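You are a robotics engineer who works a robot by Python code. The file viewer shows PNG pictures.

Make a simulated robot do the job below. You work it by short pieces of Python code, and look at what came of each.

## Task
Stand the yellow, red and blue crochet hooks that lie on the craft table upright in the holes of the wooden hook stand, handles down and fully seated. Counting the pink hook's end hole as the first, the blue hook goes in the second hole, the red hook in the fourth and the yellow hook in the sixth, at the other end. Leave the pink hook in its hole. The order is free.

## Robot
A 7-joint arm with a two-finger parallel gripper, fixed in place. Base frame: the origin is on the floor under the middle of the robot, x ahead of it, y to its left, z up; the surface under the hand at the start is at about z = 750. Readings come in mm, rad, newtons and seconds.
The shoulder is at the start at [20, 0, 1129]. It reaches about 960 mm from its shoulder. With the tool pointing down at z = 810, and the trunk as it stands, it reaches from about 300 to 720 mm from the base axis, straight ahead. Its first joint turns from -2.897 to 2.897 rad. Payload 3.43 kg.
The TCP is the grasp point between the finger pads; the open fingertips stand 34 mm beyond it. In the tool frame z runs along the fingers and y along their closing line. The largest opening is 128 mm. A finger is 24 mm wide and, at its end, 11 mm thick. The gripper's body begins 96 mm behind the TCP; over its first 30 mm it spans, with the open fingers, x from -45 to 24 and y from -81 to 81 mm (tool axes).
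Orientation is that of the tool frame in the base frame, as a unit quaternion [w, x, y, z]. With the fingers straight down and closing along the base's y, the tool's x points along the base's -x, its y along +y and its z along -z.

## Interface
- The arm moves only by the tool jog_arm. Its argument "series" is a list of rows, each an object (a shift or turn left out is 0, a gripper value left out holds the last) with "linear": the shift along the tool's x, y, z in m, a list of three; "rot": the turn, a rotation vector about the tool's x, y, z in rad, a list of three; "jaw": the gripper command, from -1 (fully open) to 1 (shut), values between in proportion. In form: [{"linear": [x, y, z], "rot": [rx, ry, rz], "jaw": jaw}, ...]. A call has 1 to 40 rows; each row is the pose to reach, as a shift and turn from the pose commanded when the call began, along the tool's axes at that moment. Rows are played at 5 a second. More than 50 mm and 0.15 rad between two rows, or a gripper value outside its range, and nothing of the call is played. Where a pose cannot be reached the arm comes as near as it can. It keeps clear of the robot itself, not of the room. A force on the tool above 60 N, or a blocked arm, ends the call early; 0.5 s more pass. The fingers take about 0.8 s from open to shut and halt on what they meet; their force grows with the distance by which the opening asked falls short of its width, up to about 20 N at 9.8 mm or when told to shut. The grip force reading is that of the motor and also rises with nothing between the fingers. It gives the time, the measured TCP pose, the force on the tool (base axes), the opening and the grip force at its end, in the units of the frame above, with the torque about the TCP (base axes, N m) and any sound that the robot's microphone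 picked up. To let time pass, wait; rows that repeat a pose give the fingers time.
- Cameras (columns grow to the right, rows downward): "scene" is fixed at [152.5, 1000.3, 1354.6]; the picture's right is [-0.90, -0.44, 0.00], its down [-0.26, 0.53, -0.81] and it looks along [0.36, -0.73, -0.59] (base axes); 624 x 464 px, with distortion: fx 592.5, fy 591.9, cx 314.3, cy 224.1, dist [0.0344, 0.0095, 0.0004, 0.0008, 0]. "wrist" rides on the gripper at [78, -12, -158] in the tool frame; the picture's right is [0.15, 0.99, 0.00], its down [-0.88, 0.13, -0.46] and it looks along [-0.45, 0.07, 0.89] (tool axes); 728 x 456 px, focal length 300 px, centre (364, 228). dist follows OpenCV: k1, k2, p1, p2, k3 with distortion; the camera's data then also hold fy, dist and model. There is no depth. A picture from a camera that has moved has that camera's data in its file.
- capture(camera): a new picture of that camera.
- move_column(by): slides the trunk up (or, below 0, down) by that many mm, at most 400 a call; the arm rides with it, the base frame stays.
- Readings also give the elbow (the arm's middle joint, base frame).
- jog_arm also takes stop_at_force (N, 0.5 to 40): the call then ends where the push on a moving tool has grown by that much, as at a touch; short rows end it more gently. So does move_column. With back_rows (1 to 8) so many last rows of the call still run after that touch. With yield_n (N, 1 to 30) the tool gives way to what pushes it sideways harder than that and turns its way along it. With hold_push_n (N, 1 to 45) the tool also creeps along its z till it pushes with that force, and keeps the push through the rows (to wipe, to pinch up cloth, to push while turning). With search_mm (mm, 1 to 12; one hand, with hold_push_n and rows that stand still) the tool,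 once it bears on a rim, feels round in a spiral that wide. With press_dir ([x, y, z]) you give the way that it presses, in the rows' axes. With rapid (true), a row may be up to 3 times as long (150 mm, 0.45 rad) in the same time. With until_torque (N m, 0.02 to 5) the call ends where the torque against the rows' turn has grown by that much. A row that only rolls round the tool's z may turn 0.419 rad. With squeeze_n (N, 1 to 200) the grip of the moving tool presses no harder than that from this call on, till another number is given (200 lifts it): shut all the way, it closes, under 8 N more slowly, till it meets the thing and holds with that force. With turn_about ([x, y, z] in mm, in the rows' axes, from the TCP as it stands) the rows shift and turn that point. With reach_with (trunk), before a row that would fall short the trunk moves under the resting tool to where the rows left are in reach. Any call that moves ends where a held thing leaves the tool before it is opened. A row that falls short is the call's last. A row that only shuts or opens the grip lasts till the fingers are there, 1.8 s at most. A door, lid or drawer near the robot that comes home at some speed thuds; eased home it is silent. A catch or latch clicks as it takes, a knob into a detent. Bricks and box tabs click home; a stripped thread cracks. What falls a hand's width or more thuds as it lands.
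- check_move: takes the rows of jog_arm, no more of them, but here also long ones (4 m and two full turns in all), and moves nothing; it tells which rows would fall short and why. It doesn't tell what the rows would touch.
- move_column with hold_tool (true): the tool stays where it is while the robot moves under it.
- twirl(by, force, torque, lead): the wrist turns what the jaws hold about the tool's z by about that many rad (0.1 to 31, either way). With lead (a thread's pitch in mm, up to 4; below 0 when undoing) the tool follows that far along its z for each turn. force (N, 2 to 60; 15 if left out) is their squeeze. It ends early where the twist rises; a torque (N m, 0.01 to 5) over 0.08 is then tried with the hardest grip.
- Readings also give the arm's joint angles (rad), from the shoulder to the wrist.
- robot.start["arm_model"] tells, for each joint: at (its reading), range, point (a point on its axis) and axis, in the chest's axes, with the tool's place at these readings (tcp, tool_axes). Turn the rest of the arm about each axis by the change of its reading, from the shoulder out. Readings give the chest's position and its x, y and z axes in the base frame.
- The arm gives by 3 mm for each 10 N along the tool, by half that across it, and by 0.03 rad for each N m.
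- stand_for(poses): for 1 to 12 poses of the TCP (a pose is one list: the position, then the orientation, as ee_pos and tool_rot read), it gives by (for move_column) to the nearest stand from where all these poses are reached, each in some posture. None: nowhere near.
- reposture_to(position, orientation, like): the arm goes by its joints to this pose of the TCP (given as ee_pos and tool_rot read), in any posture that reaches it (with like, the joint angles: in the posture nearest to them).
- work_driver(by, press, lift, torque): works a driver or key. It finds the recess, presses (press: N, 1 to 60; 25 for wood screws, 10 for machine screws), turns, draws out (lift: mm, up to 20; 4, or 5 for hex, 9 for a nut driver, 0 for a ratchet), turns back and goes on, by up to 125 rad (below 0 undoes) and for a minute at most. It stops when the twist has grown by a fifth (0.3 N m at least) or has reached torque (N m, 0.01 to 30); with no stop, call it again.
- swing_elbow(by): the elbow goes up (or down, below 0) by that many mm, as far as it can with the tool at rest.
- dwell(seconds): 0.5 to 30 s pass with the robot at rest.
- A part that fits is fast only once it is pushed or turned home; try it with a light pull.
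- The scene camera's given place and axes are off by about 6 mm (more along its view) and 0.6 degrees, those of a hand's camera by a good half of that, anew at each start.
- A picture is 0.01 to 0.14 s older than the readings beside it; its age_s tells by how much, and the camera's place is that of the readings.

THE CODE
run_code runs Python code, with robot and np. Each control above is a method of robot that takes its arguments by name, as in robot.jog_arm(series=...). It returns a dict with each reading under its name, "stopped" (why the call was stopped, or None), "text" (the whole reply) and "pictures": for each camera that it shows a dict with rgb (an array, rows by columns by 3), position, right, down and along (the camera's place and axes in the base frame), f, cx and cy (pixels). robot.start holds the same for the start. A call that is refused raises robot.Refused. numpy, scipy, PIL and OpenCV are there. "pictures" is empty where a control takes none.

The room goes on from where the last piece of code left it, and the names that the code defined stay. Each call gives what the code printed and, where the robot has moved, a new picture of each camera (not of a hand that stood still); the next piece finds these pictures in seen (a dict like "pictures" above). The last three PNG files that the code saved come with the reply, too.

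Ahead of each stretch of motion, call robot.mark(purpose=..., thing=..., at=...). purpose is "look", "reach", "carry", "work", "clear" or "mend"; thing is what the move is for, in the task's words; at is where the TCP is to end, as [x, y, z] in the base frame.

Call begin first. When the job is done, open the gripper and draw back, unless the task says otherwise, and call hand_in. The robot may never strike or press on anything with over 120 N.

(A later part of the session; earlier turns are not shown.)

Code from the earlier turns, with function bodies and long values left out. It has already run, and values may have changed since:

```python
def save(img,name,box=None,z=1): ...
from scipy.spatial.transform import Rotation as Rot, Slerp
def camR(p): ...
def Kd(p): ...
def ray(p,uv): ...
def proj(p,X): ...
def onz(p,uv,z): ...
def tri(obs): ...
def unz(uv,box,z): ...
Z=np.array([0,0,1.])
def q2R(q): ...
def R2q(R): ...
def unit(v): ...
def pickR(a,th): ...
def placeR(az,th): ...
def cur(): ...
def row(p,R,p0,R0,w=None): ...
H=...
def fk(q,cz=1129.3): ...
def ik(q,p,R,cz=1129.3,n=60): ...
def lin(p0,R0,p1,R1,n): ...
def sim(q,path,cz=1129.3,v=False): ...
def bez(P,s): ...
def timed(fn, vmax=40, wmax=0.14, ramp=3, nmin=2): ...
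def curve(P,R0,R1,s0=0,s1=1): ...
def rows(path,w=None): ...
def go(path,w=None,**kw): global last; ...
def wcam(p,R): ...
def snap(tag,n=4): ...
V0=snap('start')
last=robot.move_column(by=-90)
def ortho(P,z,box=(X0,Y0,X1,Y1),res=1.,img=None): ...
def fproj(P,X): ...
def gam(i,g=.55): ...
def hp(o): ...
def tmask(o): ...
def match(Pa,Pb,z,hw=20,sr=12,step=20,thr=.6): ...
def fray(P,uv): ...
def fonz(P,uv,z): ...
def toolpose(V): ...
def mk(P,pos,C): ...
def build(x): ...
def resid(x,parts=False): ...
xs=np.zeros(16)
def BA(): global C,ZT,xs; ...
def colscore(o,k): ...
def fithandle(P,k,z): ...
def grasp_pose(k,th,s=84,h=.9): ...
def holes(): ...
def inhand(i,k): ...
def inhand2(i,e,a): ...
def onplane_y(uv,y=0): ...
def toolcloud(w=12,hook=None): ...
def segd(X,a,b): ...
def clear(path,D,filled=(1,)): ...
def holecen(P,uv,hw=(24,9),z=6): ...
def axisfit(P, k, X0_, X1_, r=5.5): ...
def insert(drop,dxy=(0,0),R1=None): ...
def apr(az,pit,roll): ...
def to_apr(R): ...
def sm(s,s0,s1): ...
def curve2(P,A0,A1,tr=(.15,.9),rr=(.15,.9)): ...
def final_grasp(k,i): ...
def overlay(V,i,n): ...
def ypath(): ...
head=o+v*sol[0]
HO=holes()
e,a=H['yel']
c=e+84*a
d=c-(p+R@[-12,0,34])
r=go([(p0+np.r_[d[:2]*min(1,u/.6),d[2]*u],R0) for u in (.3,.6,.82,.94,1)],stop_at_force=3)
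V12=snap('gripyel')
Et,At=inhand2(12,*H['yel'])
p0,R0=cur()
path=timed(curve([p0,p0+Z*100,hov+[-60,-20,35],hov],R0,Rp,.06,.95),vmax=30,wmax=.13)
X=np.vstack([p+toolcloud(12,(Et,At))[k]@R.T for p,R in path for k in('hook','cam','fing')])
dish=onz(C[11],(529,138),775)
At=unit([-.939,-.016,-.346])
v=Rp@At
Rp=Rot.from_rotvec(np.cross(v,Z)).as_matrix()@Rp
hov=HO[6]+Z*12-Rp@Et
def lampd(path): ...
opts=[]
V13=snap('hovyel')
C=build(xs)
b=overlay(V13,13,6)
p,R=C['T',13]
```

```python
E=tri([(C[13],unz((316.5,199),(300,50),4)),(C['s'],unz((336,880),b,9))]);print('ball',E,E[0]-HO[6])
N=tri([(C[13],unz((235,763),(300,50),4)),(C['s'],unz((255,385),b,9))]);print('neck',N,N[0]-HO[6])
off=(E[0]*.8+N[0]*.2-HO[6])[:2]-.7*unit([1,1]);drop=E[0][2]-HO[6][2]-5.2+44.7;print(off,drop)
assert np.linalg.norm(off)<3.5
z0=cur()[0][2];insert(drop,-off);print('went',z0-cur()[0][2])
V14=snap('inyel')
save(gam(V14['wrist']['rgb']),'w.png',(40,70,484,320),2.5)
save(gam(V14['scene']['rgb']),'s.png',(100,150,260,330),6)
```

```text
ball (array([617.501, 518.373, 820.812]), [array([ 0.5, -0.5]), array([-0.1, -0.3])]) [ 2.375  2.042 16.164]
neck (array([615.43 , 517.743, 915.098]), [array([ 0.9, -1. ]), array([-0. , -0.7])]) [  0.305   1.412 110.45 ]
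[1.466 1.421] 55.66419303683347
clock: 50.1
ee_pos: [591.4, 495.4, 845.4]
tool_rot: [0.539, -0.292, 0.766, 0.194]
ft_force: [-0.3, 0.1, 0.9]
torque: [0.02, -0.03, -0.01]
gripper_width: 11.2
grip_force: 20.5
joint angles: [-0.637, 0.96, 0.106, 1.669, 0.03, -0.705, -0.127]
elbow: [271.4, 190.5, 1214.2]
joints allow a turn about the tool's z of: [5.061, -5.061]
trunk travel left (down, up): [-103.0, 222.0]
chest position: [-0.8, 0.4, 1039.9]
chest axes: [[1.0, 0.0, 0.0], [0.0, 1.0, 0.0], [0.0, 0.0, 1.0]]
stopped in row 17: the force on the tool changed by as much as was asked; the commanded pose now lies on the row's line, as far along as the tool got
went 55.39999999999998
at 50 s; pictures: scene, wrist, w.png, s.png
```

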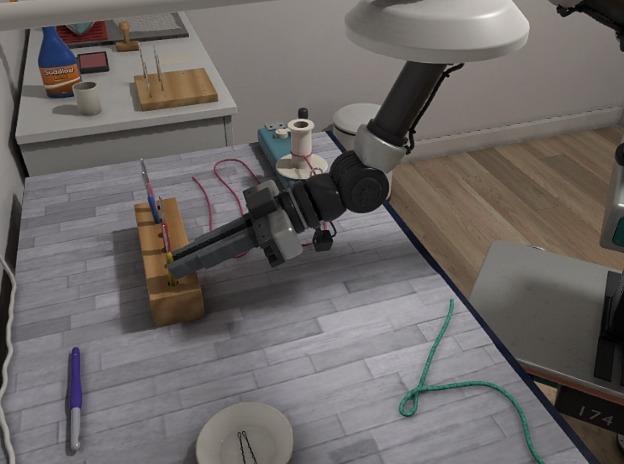

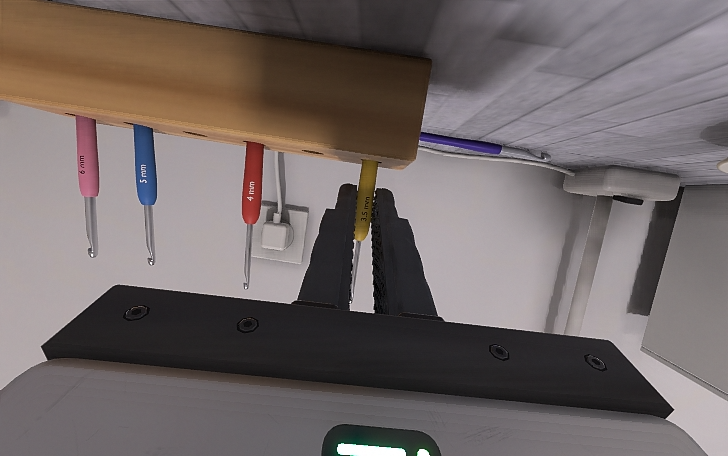

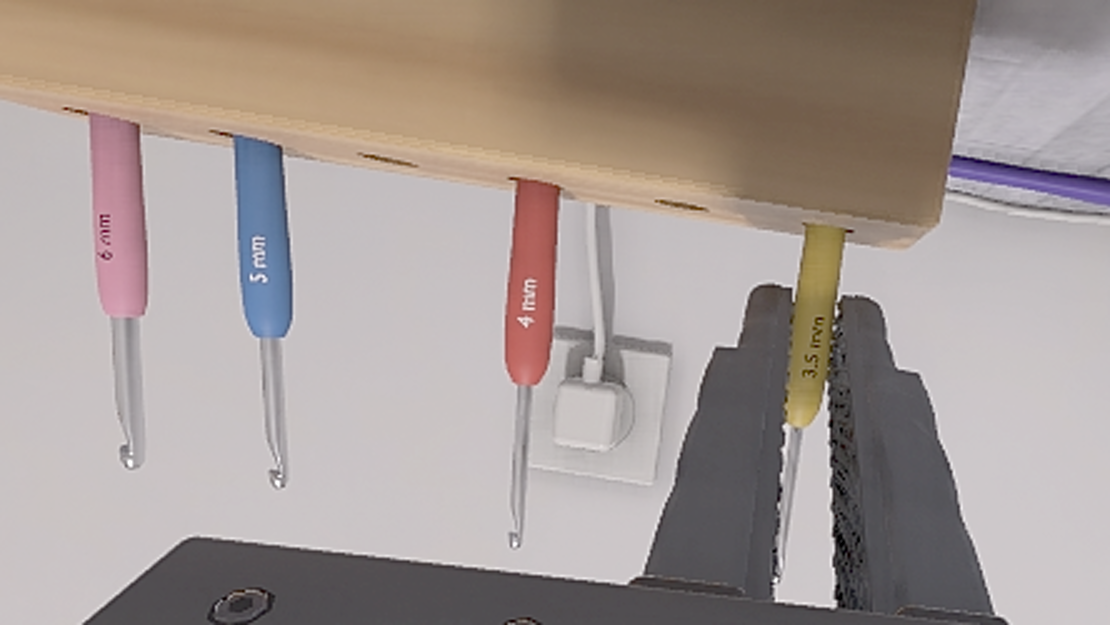

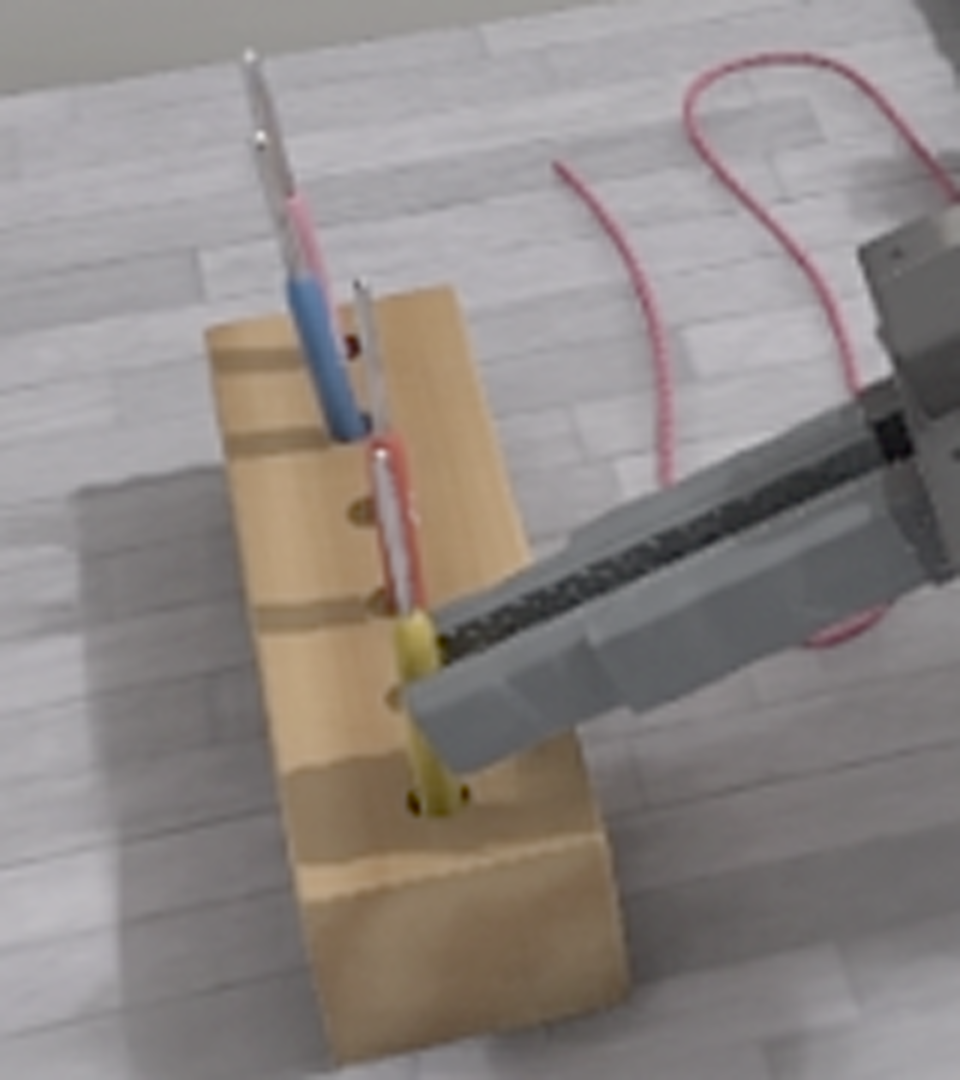

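```python
p0,R0=cur();back=-unit(R0[:,2]*[1,1,0]);end=p0+back*85+Z*35
robot.mark(purpose='clear',thing='yellow crochet hook',at=end.round().tolist())
go([cur()],34)
p0,R0=cur()
path=timed(curve([p0,p0+back*50+Z*12,end],R0,R0),vmax=22)
go(path,[34]+list(np.linspace(34,128,len(path))[1:]))
V15=snap('end');C=build(xs)
save(gam(V15['wrist']['rgb']),'w.png',(100,40,460,260),3)
save(np.hstack([gam(V0['scene']['rgb'])[140:340,110:230],gam(V15['scene']['rgb'])[140:340,110:230]]),'s.png',None,5)
```

```text
clock: 50.6
ee_pos: [591.3, 495.4, 845.3]
tool_rot: [0.539, -0.292, 0.766, 0.194]
ft_force: [0.7, 0.1, -0.1]
mean force: [-0.29, 0.38, 0.18]
torque: [-0.04, 0.01, -0.03]
gripper_width: 34.4
grip_force: 0.1
joint angles: [-0.637, 0.96, 0.106, 1.669, 0.03, -0.705, -0.126]
elbow: [271.4, 190.5, 1214.2]
joints allow a turn about the tool's z of: [5.061, -5.061]
trunk travel left (down, up): [-103.0, 222.0]
chest position: [-0.8, 0.4, 1039.9]
chest axes: [[1.0, 0.0, 0.0], [0.0, 1.0, 0.0], [0.0, 0.0, 1.0]]
clock: 52.5
ee_pos: [524.9, 439.7, 879.7]
tool_rot: [0.539, -0.291, 0.766, 0.193]
ft_force: [-0.2, -0.2, -0.6]
torque: [-0.02, -0.01, -0.01]
gripper_width: 128.2
grip_force: 0.1
joint angles: [-0.618, 0.75, 0.119, 2.018, 0.031, -0.845, -0.115]
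elbow: [237.0, 160.9, 1276.9]
joints allow a turn about the tool's z of: [5.061, -5.061]
trunk travel left (down, up): [-103.0, 222.0]
chest position: [-0.8, 0.4, 1039.9]
chest axes: [[1.0, 0.0, 0.0], [0.0, 1.0, 0.0], [0.0, 0.0, 1.0]]
at 52 s; pictures: scene, wrist, w.png, s.png
```

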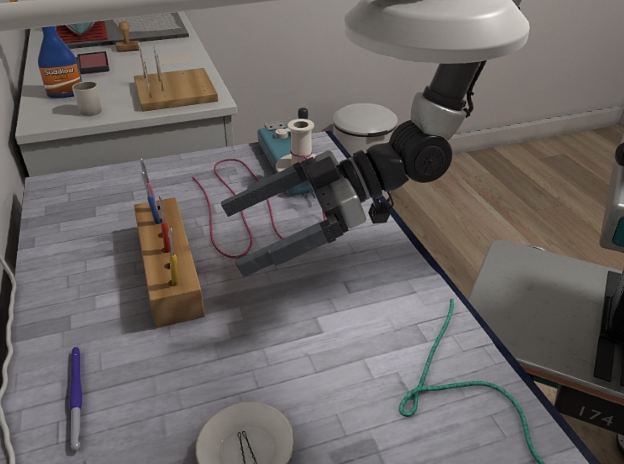

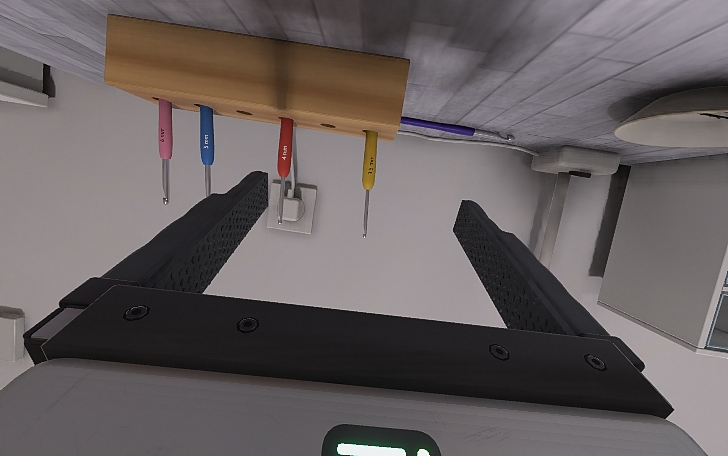

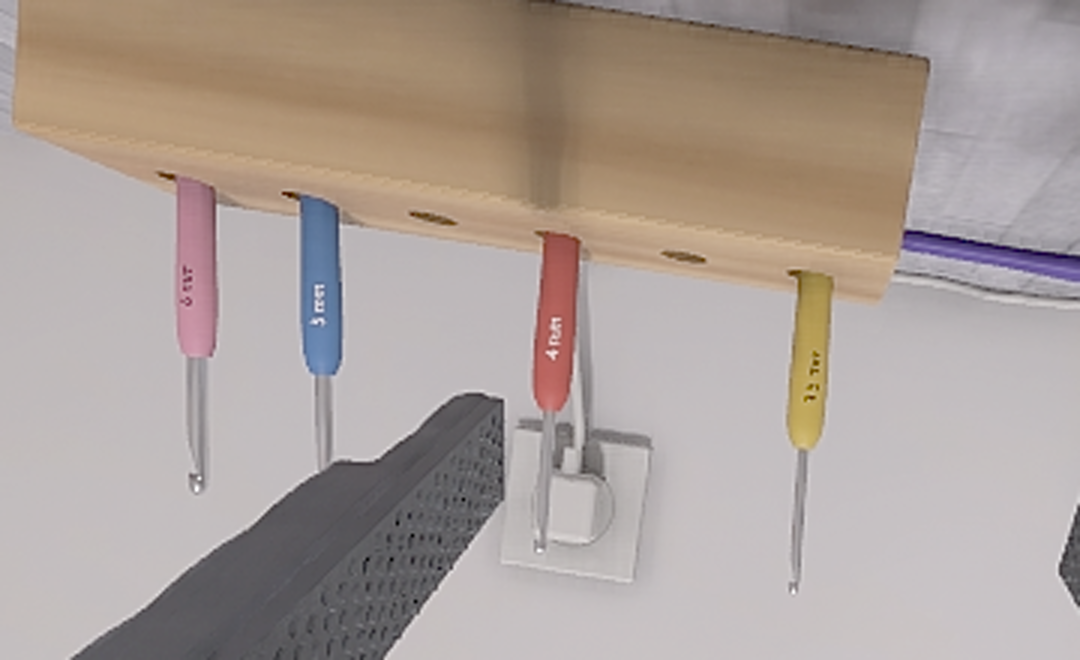

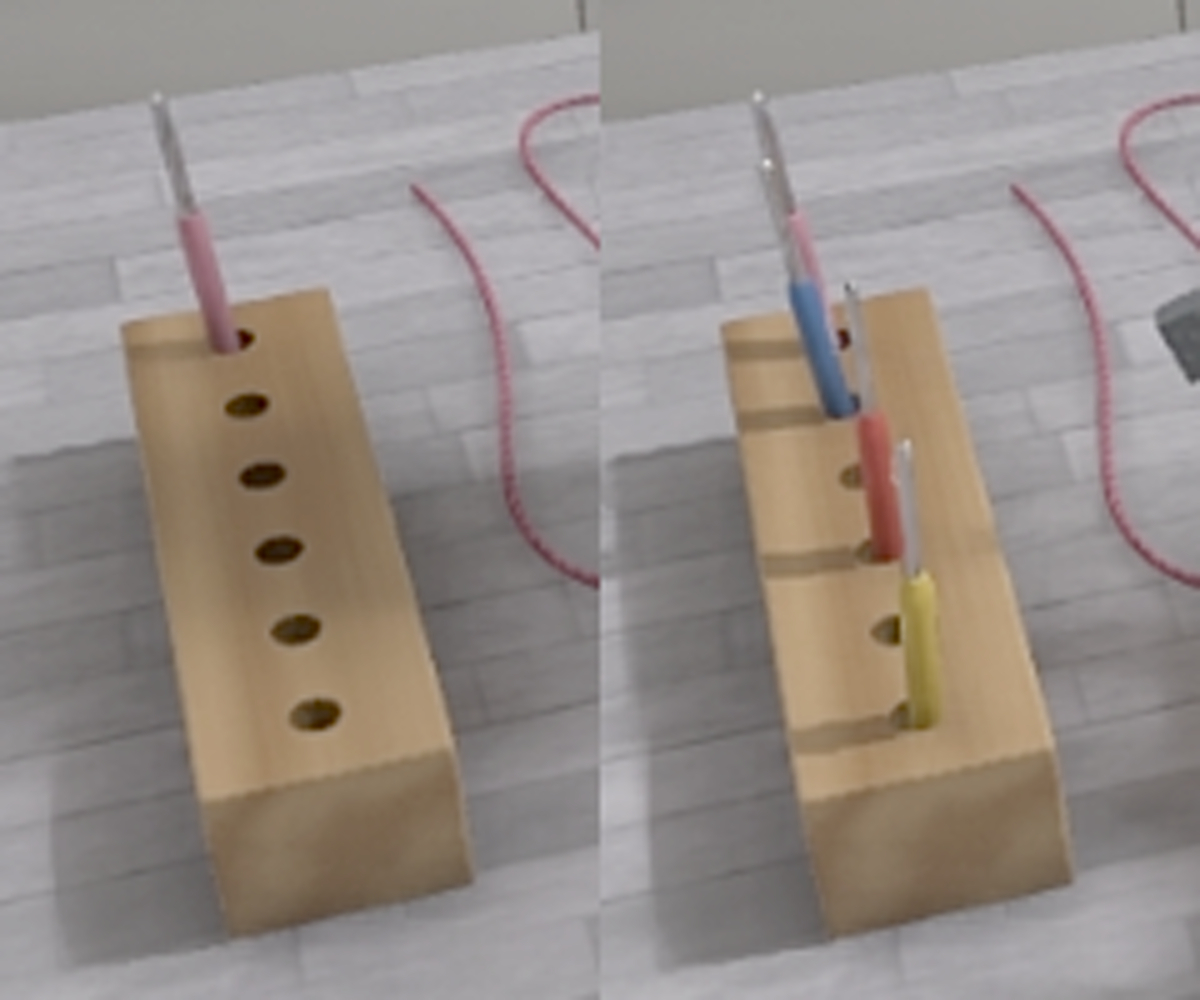

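```python
for k,n,w,s_ in (('pink',1,(197,356),(191,215)),('blue',2,(323,374),(201,284)),('red',4,(550,410),(272,417)),('yellow',6,(803,449),(316,576))):
    X,r=tri([(C[15],unz(w,(100,40),3)),(C['s'],unz(s_,(110,140),5))]);d=X-HO[n]
    print(k,n,d.round(1),'lean',round(np.degrees(np.arctan2(np.linalg.norm(d[:2])+2,d[2]+40)),1))
```

```text
pink 1 [-0.1  7.7 53.5] lean 5.9
blue 2 [-0.1  9.6 52.9] lean 7.1
red 4 [-7.9  1.  53.2] lean 6.1
yellow 6 [-9.5  0.3 53.6] lean 7.0
at 52 s; pictures: none, as the robot has not moved
```

Request:
hand_in()

```text
Handed in.
```

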